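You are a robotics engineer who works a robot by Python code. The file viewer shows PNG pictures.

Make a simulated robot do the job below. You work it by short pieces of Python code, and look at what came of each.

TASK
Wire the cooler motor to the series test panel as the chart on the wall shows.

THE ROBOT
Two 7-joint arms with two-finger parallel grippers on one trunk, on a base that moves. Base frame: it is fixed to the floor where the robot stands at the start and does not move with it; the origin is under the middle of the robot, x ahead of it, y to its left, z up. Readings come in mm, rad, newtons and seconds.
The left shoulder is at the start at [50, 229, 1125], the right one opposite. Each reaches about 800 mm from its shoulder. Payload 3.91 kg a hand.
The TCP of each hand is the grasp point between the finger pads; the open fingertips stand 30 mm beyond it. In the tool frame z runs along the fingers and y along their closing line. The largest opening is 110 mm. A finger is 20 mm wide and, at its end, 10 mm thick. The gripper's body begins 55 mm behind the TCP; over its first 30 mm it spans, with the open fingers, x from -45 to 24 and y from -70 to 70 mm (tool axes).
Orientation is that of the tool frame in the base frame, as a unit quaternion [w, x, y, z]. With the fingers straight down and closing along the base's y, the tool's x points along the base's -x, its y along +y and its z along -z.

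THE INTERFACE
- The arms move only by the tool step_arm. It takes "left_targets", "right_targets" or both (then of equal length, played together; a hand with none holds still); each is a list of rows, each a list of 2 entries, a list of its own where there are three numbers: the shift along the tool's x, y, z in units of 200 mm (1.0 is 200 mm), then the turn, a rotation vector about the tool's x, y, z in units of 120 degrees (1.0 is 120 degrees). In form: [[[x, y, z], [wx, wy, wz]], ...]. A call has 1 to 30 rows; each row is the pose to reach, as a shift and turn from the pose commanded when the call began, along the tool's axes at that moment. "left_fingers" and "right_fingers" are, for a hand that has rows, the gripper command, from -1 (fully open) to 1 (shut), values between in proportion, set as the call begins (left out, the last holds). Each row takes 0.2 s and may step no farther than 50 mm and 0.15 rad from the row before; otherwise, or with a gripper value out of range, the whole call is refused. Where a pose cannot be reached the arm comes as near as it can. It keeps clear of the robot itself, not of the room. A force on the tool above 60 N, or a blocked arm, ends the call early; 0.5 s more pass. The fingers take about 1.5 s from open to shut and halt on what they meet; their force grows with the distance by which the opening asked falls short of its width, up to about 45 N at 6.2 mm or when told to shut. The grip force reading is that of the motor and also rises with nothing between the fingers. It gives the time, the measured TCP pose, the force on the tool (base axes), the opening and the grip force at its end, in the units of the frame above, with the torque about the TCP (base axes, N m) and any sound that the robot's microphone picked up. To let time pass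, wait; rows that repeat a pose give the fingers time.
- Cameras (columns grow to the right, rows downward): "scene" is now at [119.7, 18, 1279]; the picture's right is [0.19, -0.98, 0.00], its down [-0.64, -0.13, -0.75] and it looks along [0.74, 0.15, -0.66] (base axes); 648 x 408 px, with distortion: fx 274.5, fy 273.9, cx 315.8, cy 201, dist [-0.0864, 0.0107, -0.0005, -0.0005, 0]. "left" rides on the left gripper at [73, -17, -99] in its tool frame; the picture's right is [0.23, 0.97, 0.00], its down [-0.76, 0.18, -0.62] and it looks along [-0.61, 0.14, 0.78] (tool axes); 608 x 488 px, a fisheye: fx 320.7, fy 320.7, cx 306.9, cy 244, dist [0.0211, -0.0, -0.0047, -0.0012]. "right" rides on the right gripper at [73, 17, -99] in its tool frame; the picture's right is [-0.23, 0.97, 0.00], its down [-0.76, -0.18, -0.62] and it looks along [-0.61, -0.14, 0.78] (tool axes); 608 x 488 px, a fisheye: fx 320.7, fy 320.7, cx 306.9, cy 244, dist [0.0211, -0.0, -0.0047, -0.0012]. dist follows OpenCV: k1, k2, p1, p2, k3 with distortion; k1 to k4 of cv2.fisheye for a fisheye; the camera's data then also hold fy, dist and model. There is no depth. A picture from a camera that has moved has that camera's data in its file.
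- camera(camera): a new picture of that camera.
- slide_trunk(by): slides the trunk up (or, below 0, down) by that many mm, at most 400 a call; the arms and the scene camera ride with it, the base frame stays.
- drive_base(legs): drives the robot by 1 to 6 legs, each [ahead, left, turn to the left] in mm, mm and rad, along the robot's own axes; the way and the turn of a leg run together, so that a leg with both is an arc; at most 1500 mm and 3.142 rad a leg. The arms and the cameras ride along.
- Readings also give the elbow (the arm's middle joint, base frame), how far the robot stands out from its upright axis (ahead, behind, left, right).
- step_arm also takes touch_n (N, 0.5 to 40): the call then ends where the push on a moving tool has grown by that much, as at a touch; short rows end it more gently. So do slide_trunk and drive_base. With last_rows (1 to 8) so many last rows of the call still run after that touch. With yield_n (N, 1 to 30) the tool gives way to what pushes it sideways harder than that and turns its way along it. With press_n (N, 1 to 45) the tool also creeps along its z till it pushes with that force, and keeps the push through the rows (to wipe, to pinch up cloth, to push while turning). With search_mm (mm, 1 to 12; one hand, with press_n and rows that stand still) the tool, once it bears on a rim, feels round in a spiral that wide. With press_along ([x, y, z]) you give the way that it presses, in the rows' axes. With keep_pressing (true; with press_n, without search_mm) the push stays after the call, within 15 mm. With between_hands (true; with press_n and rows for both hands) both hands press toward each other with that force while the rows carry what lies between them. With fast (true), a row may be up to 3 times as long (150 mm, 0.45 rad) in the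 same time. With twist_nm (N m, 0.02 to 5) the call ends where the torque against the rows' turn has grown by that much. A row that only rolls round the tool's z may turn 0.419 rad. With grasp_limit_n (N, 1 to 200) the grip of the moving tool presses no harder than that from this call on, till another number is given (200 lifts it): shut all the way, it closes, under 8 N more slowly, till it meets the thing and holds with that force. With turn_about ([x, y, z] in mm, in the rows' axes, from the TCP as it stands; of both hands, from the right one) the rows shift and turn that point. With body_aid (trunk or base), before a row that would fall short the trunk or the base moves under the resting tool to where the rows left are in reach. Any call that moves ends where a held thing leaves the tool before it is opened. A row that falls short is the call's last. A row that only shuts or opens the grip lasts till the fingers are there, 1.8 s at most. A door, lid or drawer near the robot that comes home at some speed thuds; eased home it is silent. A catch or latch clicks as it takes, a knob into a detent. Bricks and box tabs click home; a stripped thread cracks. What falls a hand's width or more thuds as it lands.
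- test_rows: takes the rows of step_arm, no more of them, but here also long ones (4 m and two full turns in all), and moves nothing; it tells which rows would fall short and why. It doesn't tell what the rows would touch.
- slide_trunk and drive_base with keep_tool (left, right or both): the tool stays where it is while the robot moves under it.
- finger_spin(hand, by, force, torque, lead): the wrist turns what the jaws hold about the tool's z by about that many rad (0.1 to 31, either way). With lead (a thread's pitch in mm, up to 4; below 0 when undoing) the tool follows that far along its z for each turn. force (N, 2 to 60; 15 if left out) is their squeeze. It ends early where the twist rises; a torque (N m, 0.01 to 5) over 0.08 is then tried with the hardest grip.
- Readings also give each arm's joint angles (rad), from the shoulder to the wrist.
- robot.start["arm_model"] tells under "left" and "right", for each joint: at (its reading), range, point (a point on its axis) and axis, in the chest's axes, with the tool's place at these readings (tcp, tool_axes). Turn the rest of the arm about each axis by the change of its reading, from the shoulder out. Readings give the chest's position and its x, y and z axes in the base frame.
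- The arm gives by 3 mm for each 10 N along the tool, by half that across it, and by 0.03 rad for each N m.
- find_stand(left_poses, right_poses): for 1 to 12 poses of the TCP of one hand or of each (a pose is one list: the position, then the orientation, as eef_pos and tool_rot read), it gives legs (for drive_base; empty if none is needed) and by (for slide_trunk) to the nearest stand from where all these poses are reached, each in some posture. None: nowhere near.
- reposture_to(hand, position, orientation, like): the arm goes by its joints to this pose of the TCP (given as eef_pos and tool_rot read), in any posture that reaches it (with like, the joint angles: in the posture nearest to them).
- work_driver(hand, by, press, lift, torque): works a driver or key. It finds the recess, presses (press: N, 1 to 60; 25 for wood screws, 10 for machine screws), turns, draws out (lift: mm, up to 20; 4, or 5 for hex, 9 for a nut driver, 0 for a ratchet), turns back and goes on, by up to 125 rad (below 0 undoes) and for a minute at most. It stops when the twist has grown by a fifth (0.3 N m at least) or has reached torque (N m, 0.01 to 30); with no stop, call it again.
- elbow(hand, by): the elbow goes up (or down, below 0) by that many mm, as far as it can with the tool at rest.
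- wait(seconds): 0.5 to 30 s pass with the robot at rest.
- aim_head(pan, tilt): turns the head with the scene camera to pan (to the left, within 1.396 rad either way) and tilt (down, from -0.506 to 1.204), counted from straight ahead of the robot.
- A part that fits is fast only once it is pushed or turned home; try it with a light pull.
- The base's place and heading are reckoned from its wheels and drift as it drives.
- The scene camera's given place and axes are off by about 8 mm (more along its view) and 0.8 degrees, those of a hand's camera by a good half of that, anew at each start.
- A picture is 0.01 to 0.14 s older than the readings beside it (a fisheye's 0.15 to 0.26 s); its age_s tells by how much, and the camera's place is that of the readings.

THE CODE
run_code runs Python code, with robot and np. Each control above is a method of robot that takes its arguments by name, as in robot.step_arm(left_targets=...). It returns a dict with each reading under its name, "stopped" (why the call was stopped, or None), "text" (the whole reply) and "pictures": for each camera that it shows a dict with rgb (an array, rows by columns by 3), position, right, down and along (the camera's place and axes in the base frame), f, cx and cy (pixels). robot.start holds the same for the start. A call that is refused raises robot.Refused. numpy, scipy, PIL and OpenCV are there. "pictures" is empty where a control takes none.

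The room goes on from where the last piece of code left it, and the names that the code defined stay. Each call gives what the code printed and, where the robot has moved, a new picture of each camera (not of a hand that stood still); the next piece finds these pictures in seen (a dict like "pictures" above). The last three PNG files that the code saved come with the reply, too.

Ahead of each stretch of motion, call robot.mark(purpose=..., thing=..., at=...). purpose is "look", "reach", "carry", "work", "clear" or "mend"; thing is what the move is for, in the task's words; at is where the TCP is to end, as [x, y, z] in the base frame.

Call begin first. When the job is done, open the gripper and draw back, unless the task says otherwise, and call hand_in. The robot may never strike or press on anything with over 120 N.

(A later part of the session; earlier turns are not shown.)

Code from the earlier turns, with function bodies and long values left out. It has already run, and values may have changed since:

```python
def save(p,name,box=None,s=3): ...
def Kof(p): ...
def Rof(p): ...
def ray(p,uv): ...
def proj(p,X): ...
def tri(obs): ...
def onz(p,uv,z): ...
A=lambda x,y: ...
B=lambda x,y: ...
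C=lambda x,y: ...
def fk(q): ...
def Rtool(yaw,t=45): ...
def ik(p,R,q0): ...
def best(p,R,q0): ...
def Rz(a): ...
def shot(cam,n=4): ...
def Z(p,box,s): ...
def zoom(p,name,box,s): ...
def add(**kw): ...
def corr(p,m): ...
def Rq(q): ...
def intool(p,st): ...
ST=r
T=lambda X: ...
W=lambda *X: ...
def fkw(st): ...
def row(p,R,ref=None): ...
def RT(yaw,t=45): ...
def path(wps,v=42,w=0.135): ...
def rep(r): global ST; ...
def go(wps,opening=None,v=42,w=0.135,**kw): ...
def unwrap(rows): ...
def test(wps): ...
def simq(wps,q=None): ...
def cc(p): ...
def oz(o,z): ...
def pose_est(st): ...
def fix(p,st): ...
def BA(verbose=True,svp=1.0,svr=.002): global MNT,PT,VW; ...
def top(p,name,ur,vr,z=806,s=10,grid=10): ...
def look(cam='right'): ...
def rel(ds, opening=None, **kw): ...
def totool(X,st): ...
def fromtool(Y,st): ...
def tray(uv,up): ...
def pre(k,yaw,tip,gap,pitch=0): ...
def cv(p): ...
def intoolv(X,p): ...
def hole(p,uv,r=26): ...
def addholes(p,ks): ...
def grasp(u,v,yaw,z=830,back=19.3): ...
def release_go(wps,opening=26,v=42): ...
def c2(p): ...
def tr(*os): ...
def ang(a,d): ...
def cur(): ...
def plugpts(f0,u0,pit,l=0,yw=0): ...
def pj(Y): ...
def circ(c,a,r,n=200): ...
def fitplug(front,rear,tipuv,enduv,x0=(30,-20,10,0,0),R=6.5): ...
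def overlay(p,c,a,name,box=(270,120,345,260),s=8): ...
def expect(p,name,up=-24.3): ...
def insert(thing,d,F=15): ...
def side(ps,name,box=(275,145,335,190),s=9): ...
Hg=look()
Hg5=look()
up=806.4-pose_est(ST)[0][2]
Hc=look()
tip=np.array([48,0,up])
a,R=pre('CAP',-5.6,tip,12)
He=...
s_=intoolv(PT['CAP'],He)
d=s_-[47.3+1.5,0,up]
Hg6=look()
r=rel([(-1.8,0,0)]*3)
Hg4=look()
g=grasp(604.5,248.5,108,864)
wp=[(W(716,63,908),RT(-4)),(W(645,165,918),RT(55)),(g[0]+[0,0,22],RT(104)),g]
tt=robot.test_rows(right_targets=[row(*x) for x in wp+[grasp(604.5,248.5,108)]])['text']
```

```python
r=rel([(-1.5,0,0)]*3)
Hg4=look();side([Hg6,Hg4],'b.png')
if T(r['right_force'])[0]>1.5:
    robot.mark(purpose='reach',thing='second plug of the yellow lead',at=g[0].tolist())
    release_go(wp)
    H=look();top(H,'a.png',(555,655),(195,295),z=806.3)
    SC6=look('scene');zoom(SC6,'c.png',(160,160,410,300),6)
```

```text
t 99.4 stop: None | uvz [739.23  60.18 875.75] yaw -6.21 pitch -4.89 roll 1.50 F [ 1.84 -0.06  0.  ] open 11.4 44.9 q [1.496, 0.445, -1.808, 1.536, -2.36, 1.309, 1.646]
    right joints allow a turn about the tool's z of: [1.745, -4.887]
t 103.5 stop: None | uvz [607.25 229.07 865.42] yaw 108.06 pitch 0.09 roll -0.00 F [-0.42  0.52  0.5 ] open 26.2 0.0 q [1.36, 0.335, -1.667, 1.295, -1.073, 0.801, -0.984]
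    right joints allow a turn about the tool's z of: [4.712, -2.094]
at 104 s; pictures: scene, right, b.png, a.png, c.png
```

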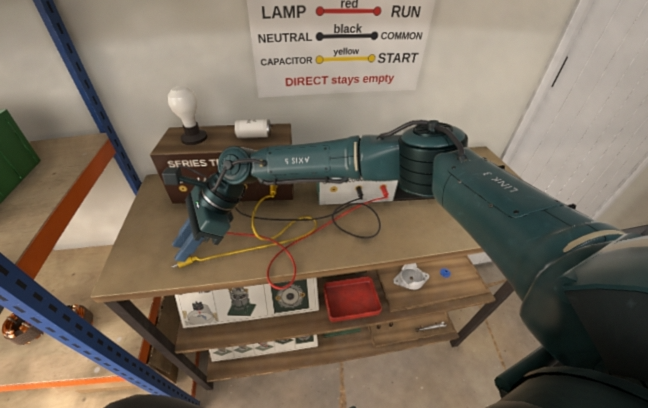

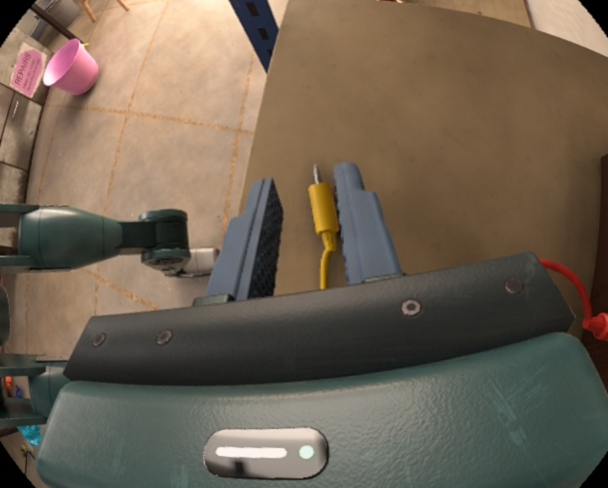

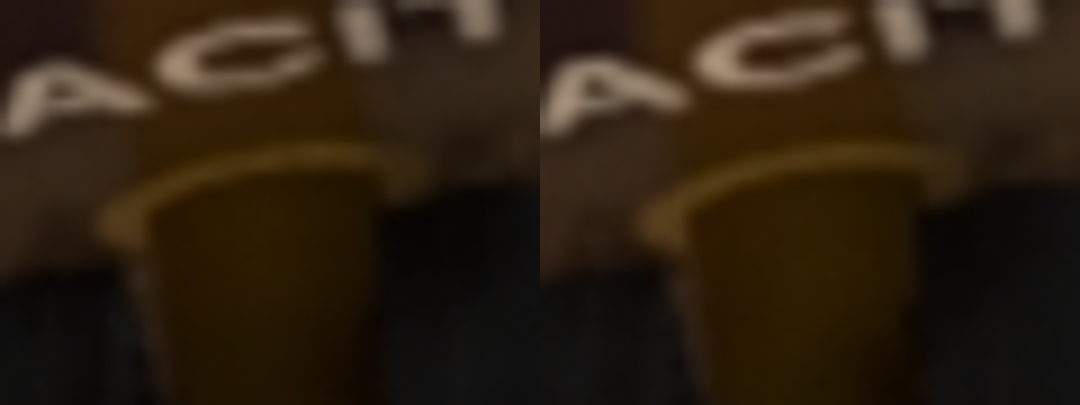

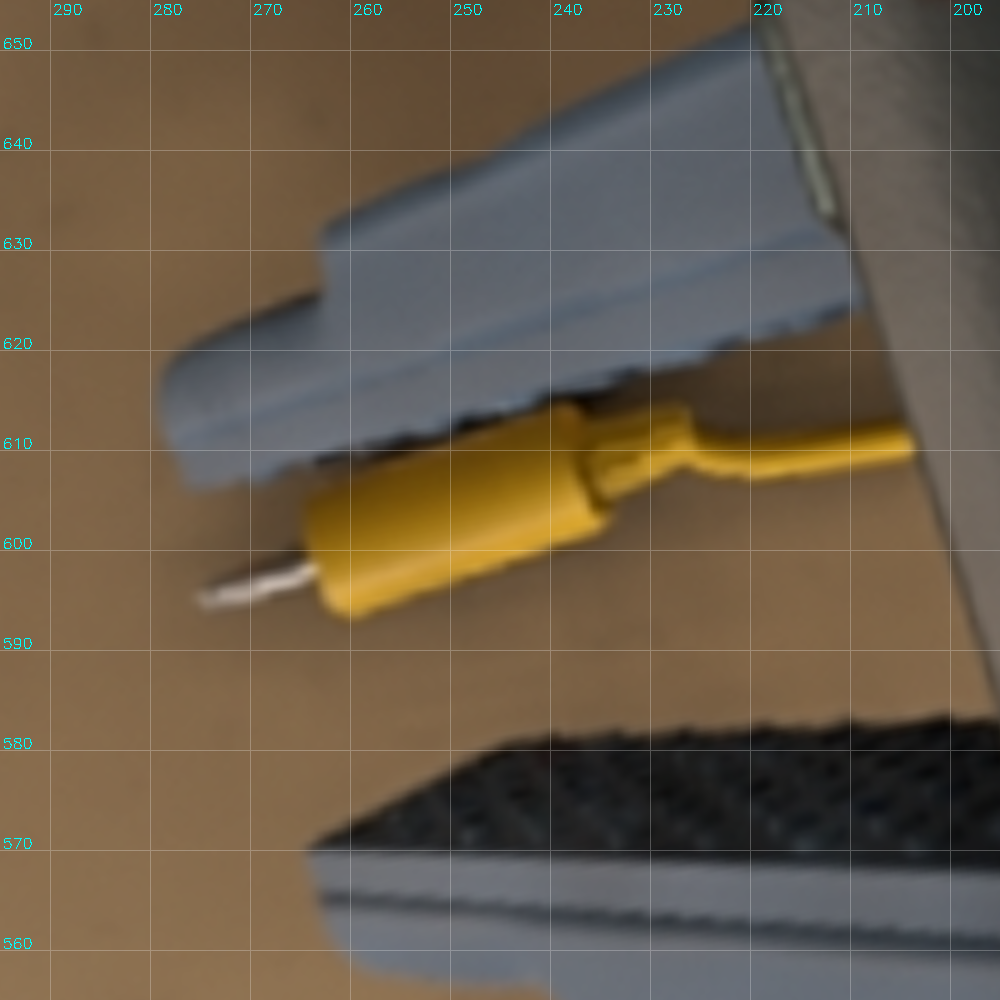

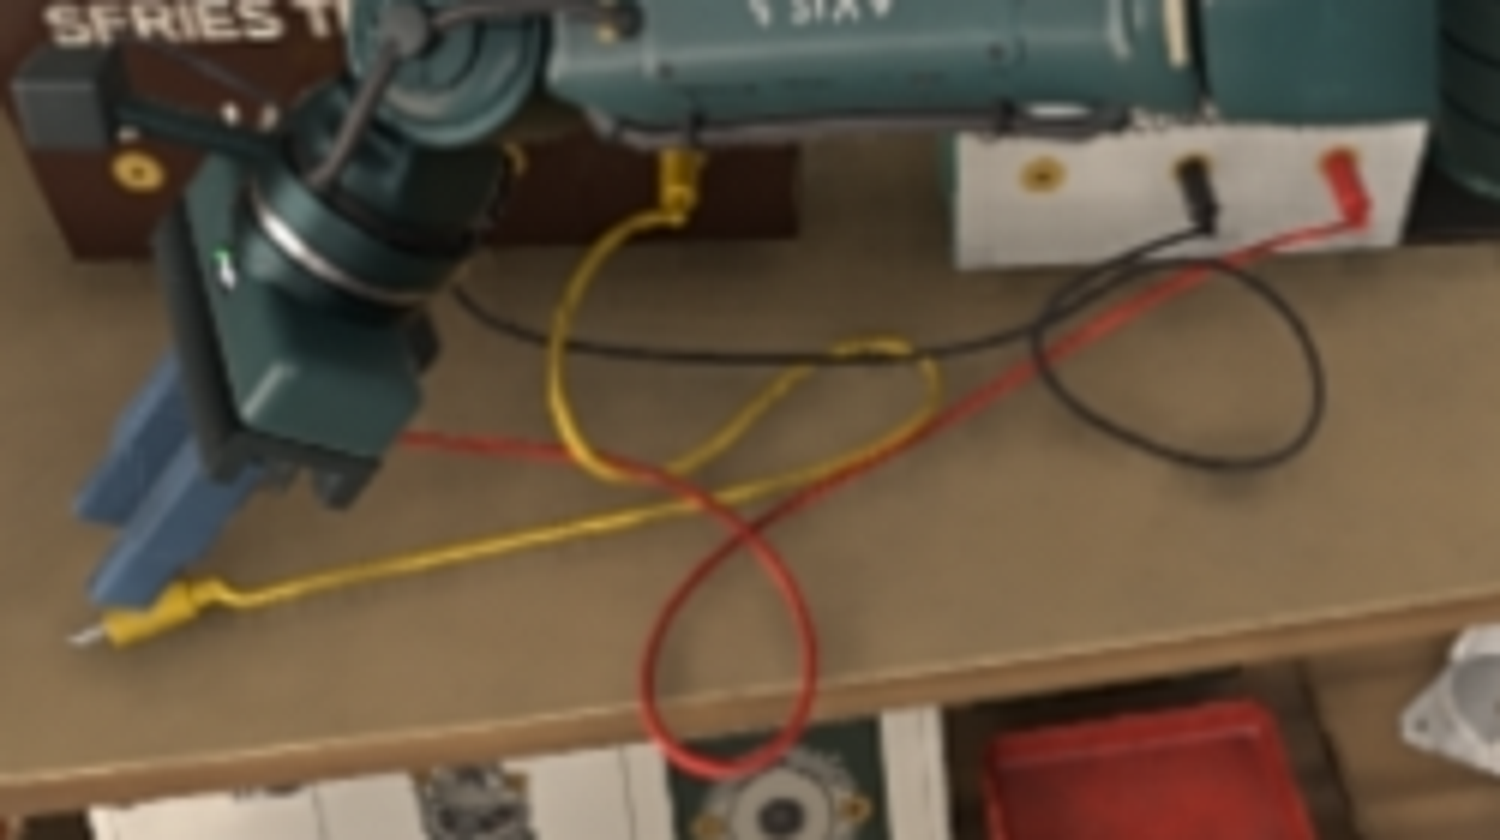

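```python
S6=Z(SC6,(160,160,410,300),6)
print('black crossing',tr(S6(1038,328),(He,(551,253))))
g=grasp(603.6,249,109,830.8,19.3)
robot.mark(purpose='reach',thing='second plug of the yellow lead',at=g[0].tolist())
go([g],v=10,touch_n=4)
Hb=look();expect(Hb,'a.png')
LC=look('left');L1=zoom(LC,'b.png',(0,70,200,250),6)
```

```text
black crossing (array([670.42, -67.27, 829.02]), array([3.58, 3.58]))
t 105.3 stop: None | uvz [610.28 231.86 829.05] yaw 109.03 pitch 0.01 roll -0.10 F [-0.03 -0.31 -0.1 ] open 26.2 0.2 q [1.283, 0.291, -1.656, 1.194, -1.068, 0.808, -1.086]
    right joints allow a turn about the tool's z of: [4.887, -1.92]
at 105 s; pictures: scene, right, a.png, b.png
```

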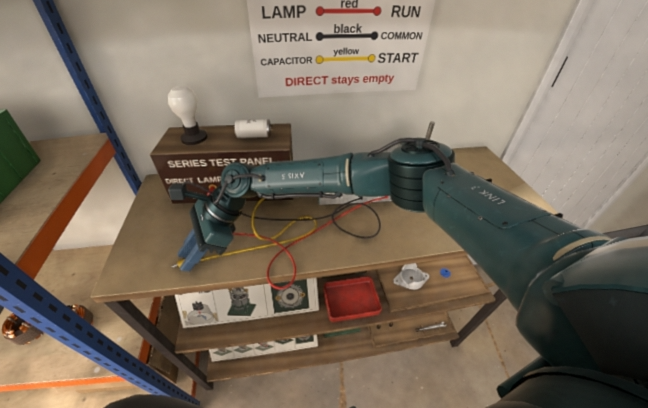

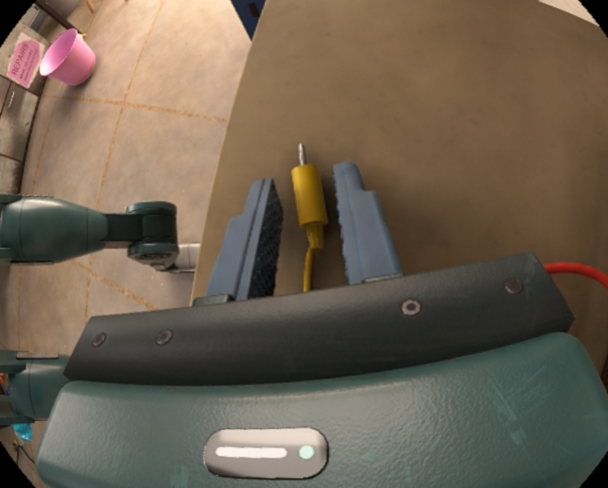

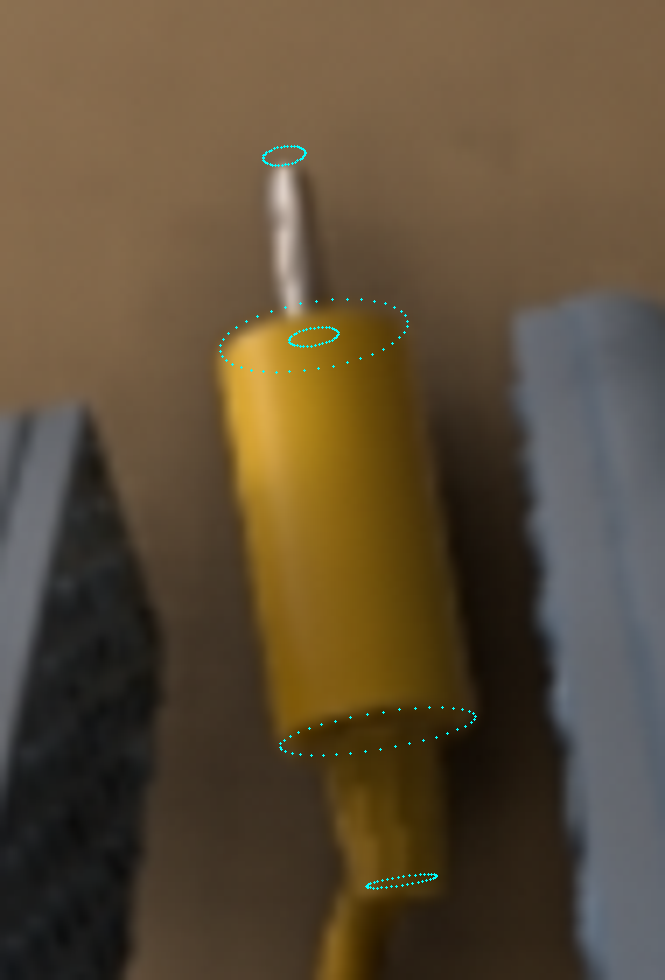

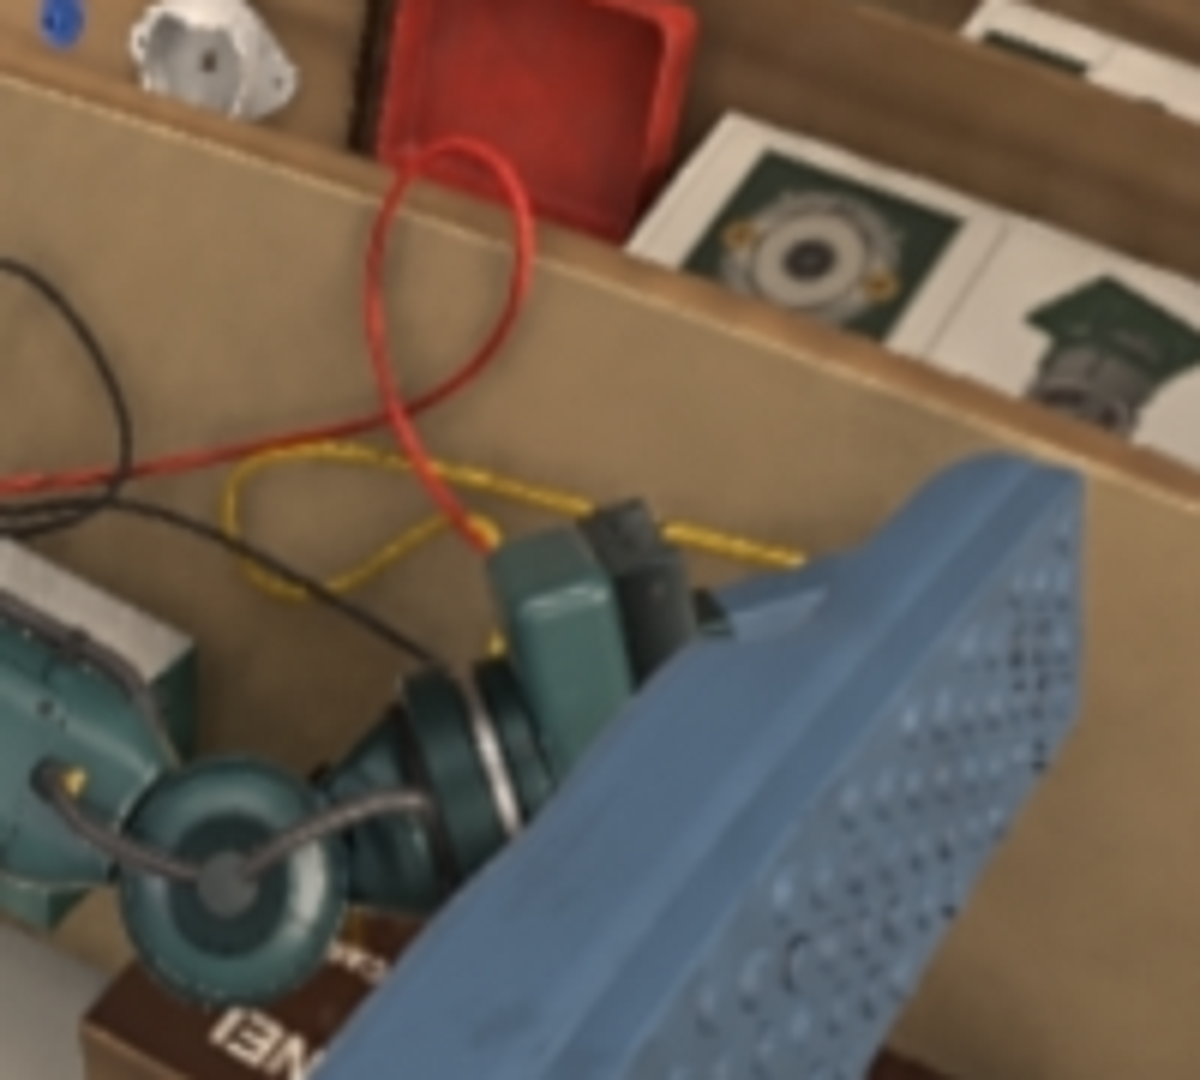

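```python
rel([(-0.8,0,1.6)])
rel([(0,0,0)],opening=0)
GST=ST;up=806.4-pose_est(ST)[0][2];print(up)
Hc=look();expect(Hc,'a.png',up)
tip=np.array([47,0,up]);a,R=pre('START',-4.1,tip,12);print(T(a))
wp=[(W(612,220,876),RT(104)),(W(622,90,908),RT(55)),(W(655,-62,892),RT(2)),(a,R)]
tt=robot.test_rows(right_targets=path(wp,28))['text'];print(tt,len(path(wp,28)))
if 'every row' in tt and 9<ST['right_opening']<14:
    robot.mark(purpose='carry',thing='yellow plug to START',at=a.tolist())
    go(wp,v=28)
    He=look();expect(He,'b.png',up)
    addholes(He,['START']);BA(False);print('socket',intoolv(PT['START'],He),intoolv(PT['COMMON'],He))
```

```text
t 106.0 stop: None | uvz [611.22 230.96 830.06] yaw 108.98 pitch -0.01 roll -0.05 F [-0.27  0.12 -0.3 ] open 26.2 0.1 q [1.286, 0.295, -1.656, 1.197, -1.068, 0.81, -1.084]
    right joints allow a turn about the tool's z of: [4.887, -1.92]
t 106.5 stop: None | uvz [611.1  231.36 830.33] yaw 108.97 pitch 0.00 roll -0.09 F [-0.16 -0.36  0.1 ] open 11.2 44.9 q [1.286, 0.295, -1.656, 1.197, -1.068, 0.808, -1.082]
    right joints allow a turn about the tool's z of: [4.887, -1.92]
-23.927380131879886
[676.67 -80.11 873.8 ]
every row is in reach 17
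t 110.4 stop: None | uvz [677.82 -79.72 875.96] yaw -4.03 pitch -0.12 roll -0.04 F [-0.72  0.11 -0.1 ] open 11.2 45.1 q [1.463, 0.963, -1.857, 2.063, -2.63, 1.281, 1.707]
    right joints allow a turn about the tool's z of: [1.745, -5.061]
START [298.91 124.6 ] [299.14 123.84]
socket [ 58.03  -0.8  -26.08] [ 58.   -60.36 -26.16]
at 110 s; pictures: scene, right, a.png, b.png
```

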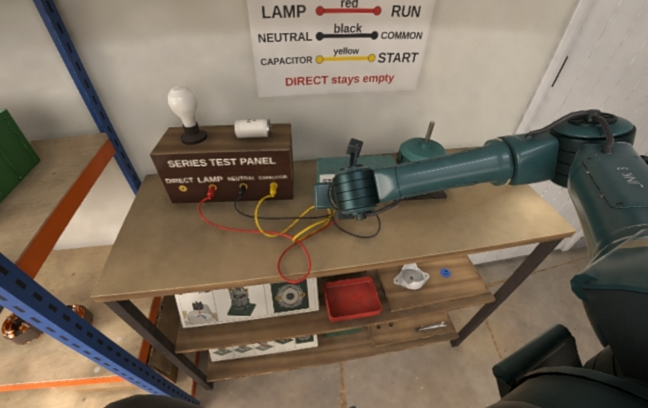

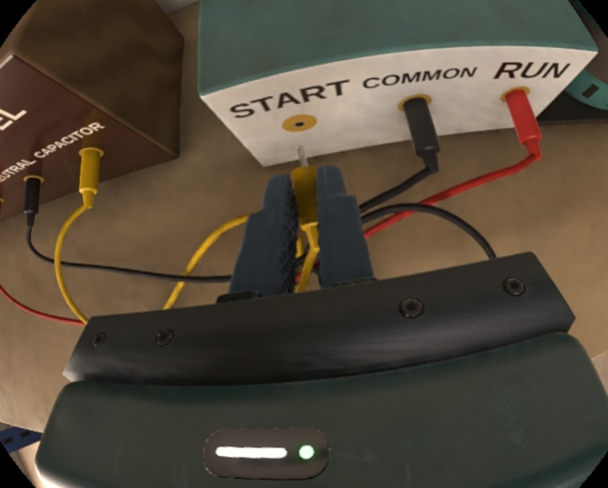

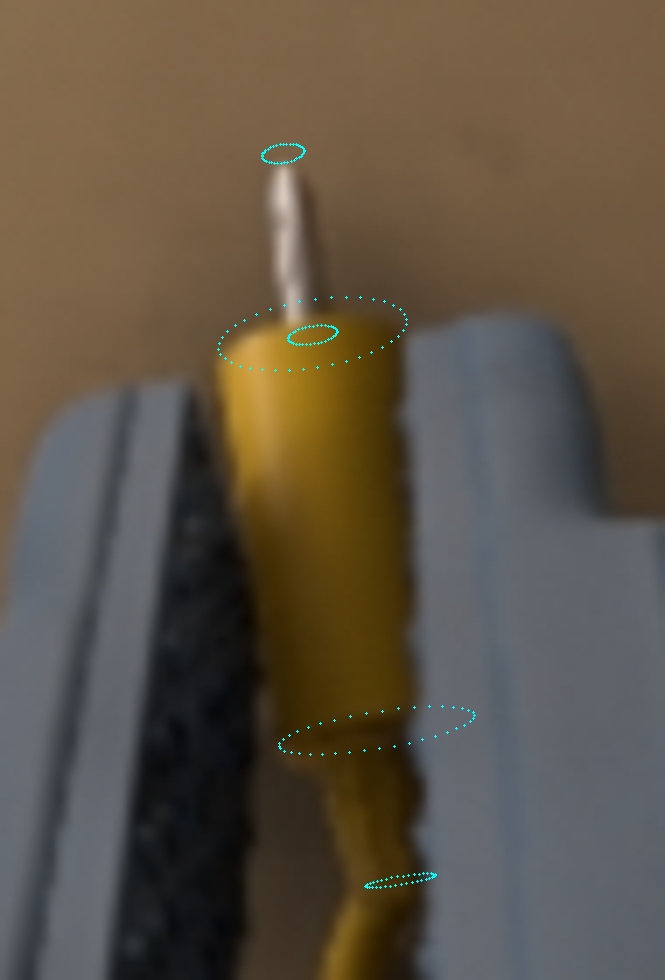

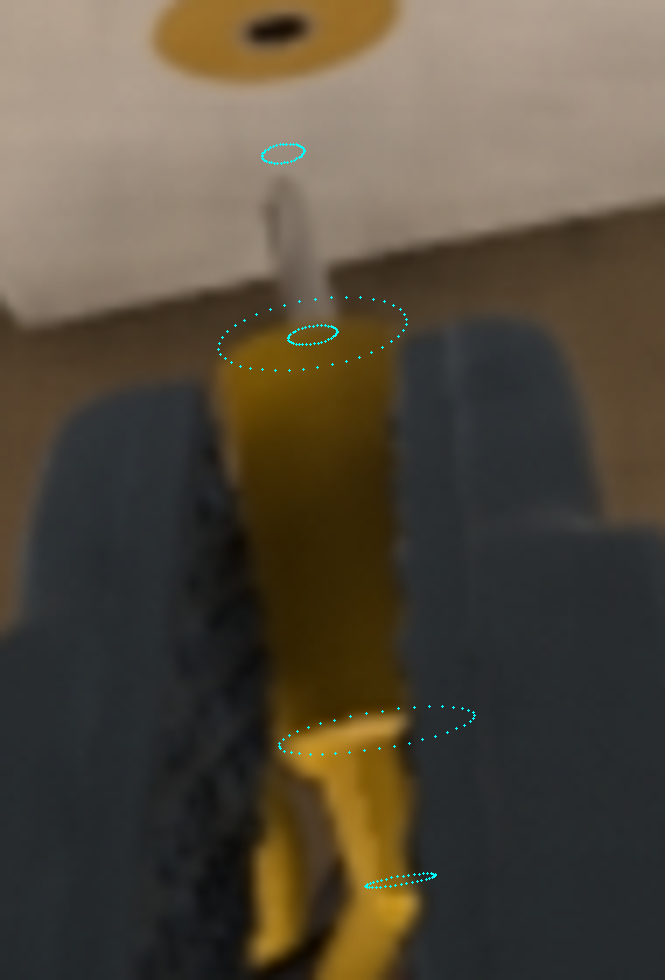

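```python
r=insert('yellow plug into START',(11.2,-1.1,-2.1),F=20)
Hg7=look();side([Hg,Hg7],'a.png')
```

```text
t 111.3 stop: None | uvz [687.44 -83.05 872.64] yaw -3.95 pitch -0.13 roll -0.02 F [-0.51  0.34  0.5 ] open 11.2 44.3 q [1.457, 0.962, -1.855, 2.025, -2.628, 1.25, 1.688]
    right joints allow a turn about the tool's z of: [1.745, -5.061]
t 115.6 stop: stopped in row 3 (right hand): it sank and bears again, or is held from two sides; the commanded pose is now the measured one | uvz [705.5  -82.43 875.99] yaw -3.45 pitch -2.76 roll -0.49 F [-2.58 -0.37  1.  ] open 11.2 44.7 q [1.47, 0.949, -1.822, 1.948, -2.529, 1.197, 1.602]
    right joints allow a turn about the tool's z of: [1.92, -4.887]
    the right tool went since the first touch: [13.2, 6.1, 3.2]
    heard: snap
    stopped in row 3 (right hand): it sank and bears again, or is held from two sides; the commanded pose is now the measured one
at 116 s; pictures: scene, right, b.png, a.png
```

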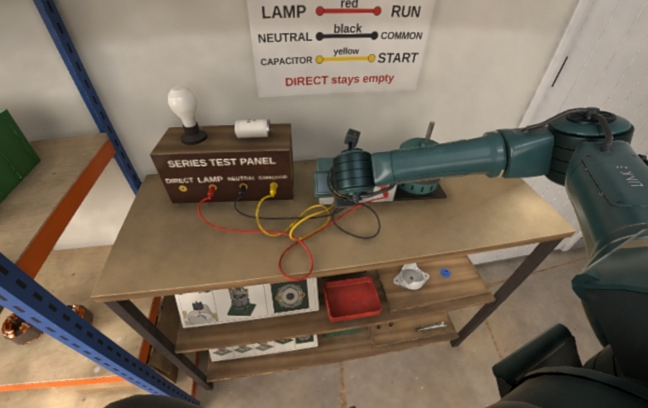

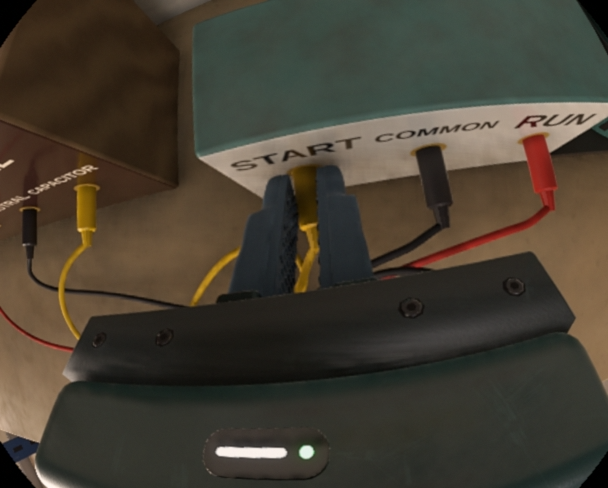

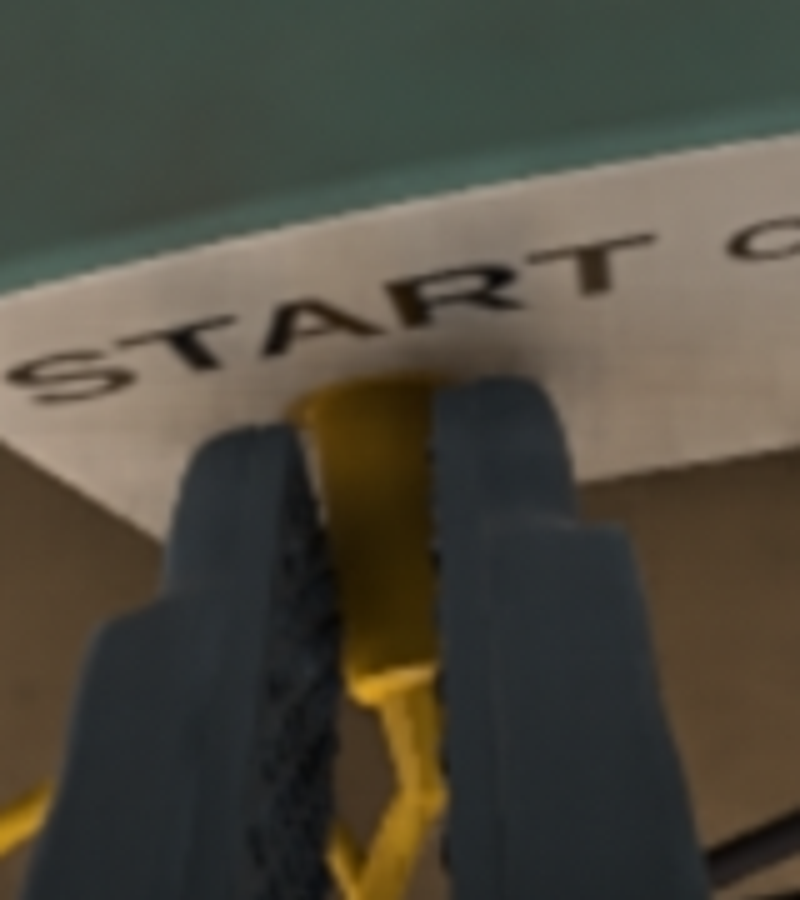

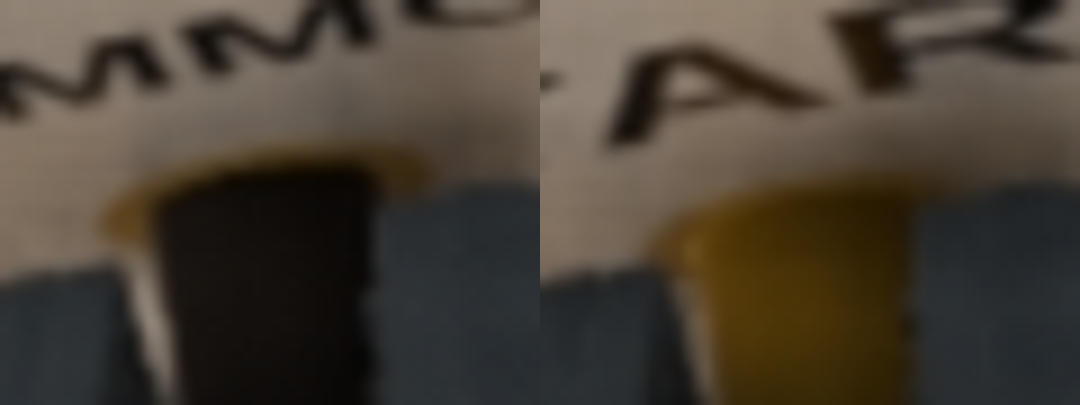

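```python
robot.mark(purpose='work',thing='light pull on the yellow plug in START',at=fromtool([-1,0,0],ST).tolist())
r=rel([(-2.4,0,0)]*3)
Hg4=look();side([Hg7,Hg4],'b.png')
if T(r['right_force'])[0]>1.5:
    tgt=W(610,-260,1000)
    robot.mark(purpose='clear',thing='wired leads',at=tgt.tolist())
    release_go([(W(675,-80,912),RT(-4))])
    Hz=look();zoom(Hz,'a.png',(0,60,608,300),2.6)
    go([(W(640,-130,970),RT(-4,40)),(tgt,RT(-4,35))],opening=110)
    SC7=look('scene');zoom(SC7,'c.png',(140,80,460,300),5)
```

```text
t 116.5 stop: None | uvz [705.38 -82.7  875.75] yaw -3.53 pitch -2.50 roll -0.45 F [ 3.29 -0.5  -0.2 ] open 11.2 45.2 q [1.468, 0.951, -1.822, 1.953, -2.538, 1.201, 1.607]
    right joints allow a turn about the tool's z of: [1.92, -5.061]
t 118.0 stop: None | uvz [673.85 -79.82 911.79] yaw -3.83 pitch -0.35 roll 0.05 F [-0.53 -0.2  -0.3 ] open 26.3 0.2 q [1.51, 0.995, -1.789, 2.117, -2.541, 1.339, 1.639]
    right joints allow a turn about the tool's z of: [1.92, -5.061]
t 119.7 stop: None | uvz [ 610.13 -259.86  998.89] yaw -3.81 pitch -9.68 roll -0.26 F [ 0.87 -0.5   0.3 ] open 110.1 0.0 q [1.686, 1.693, -1.585, 2.288, -2.009, 1.278, 0.963]
    right joints allow a turn about the tool's z of: [1.92, -3.84]
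at 120 s; pictures: scene, right, b.png, a.png, c.png
```

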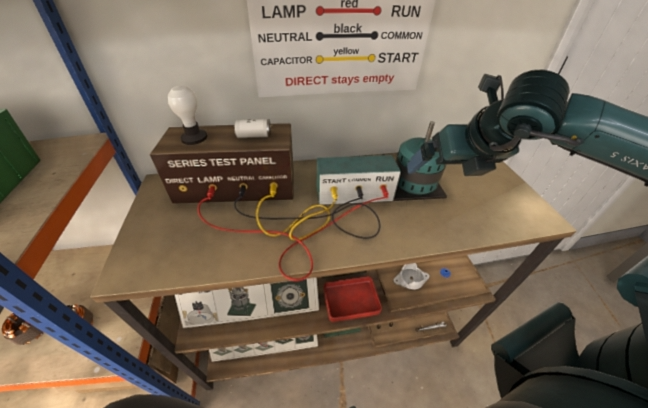

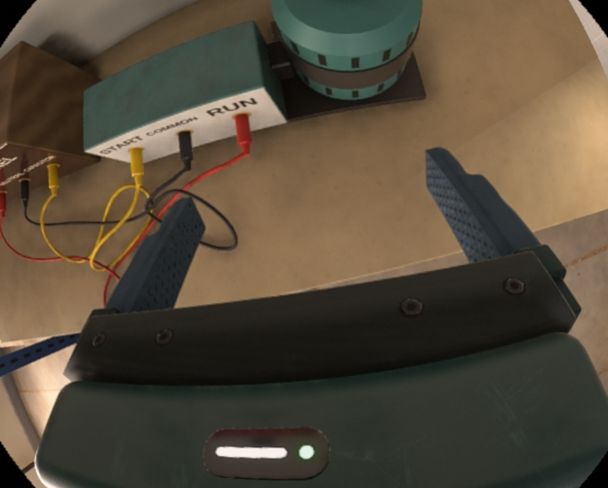

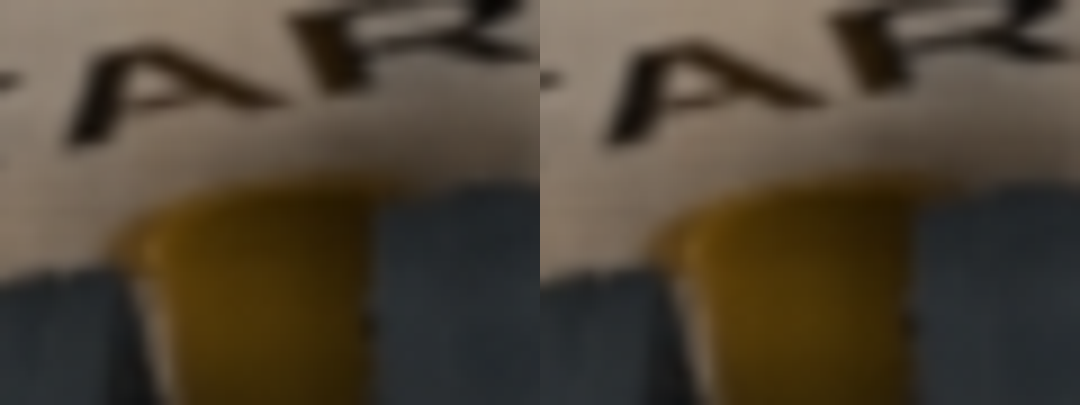

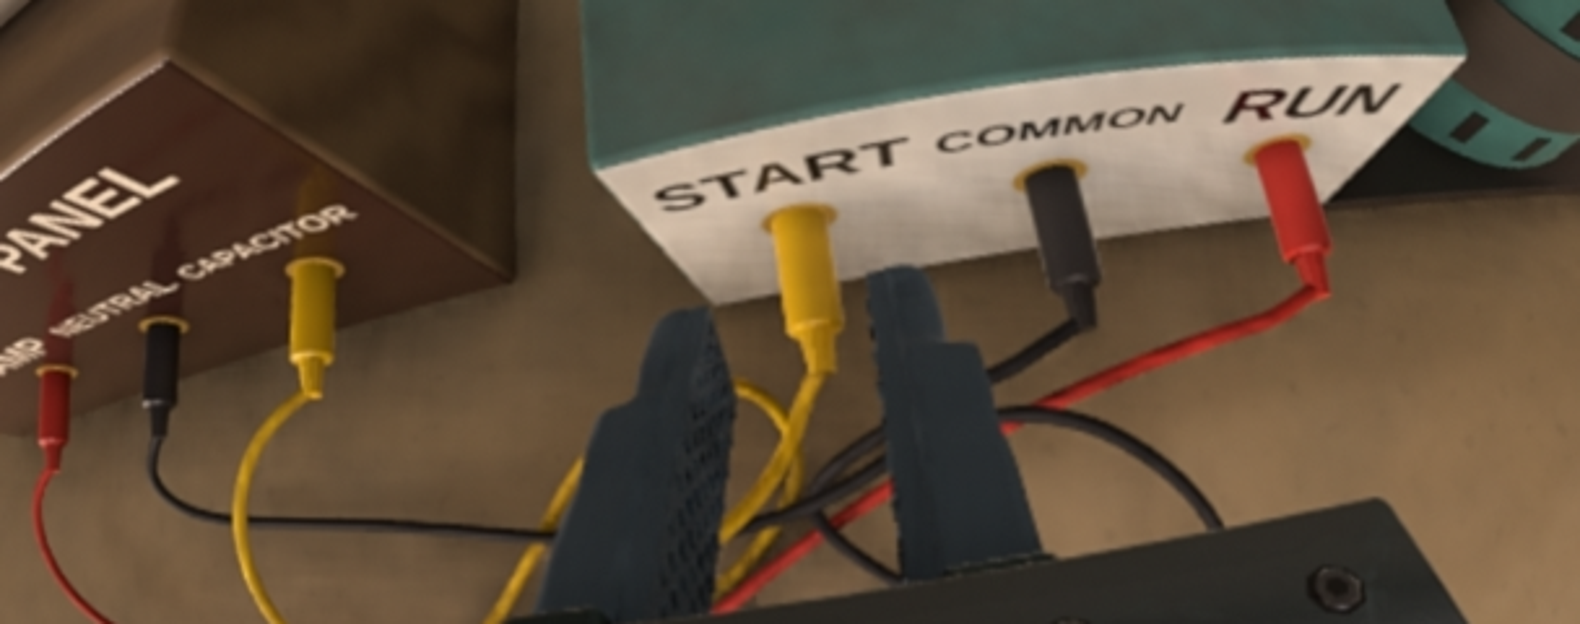

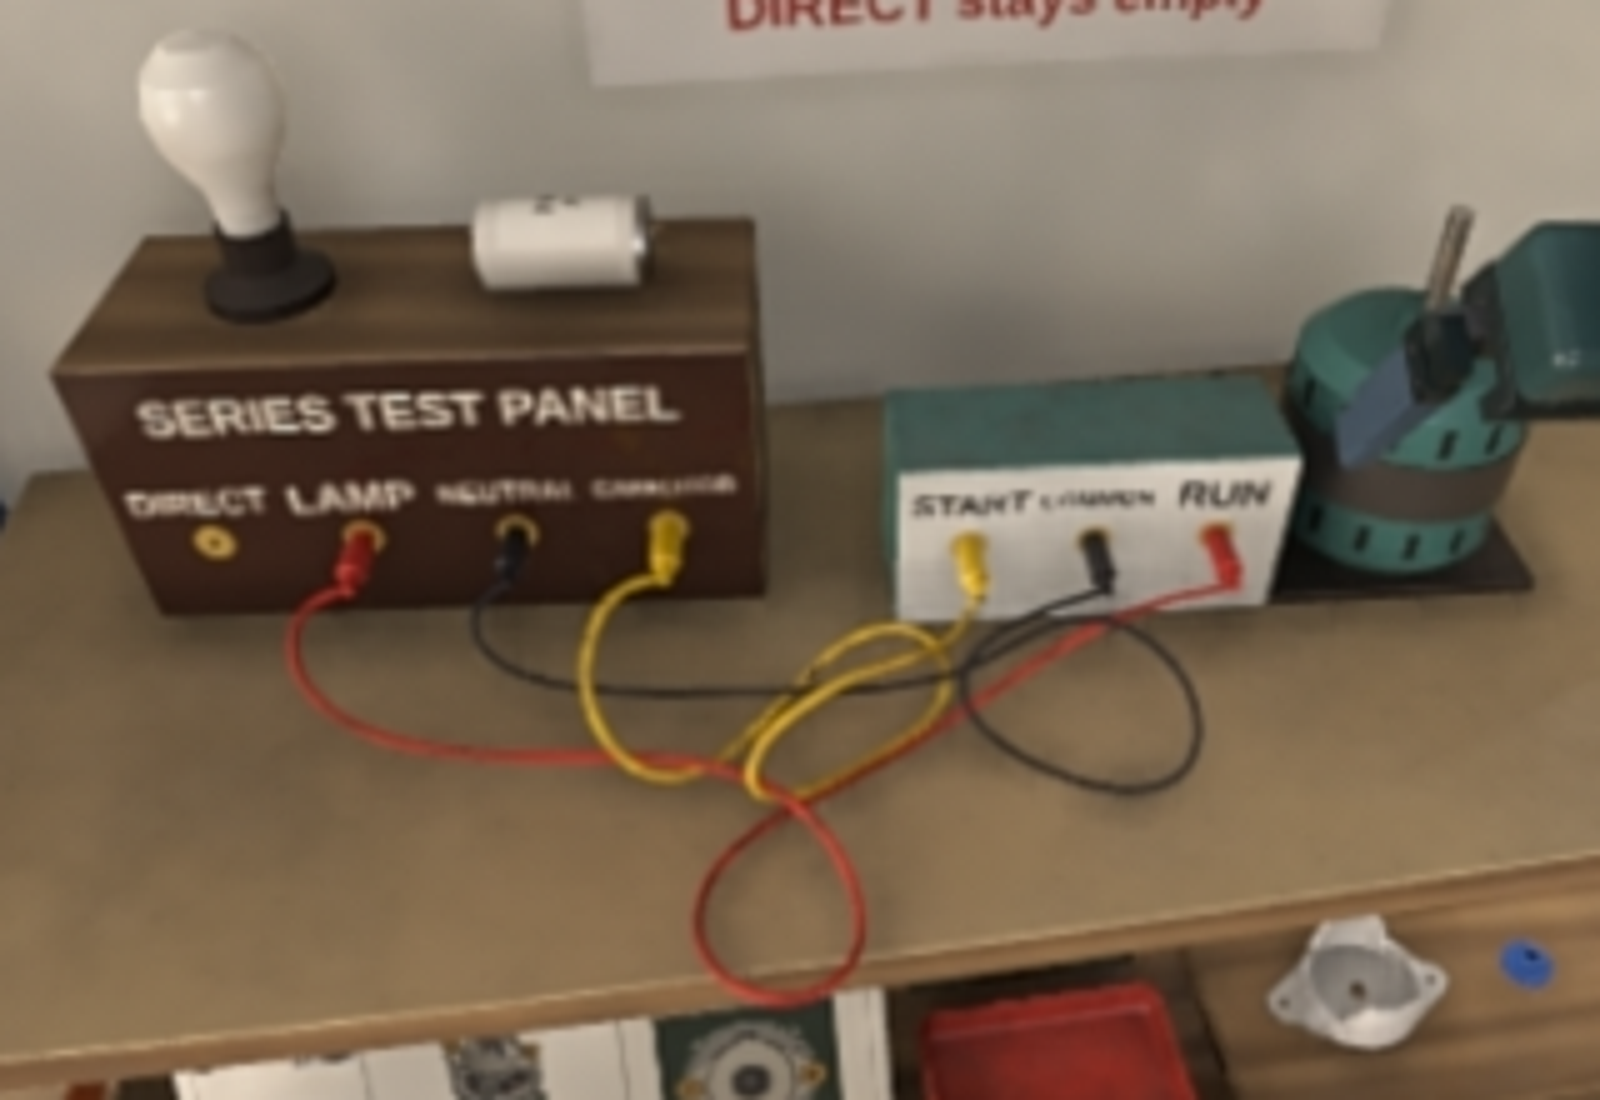

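Request:
hand_in()

```text
Handed in.
```

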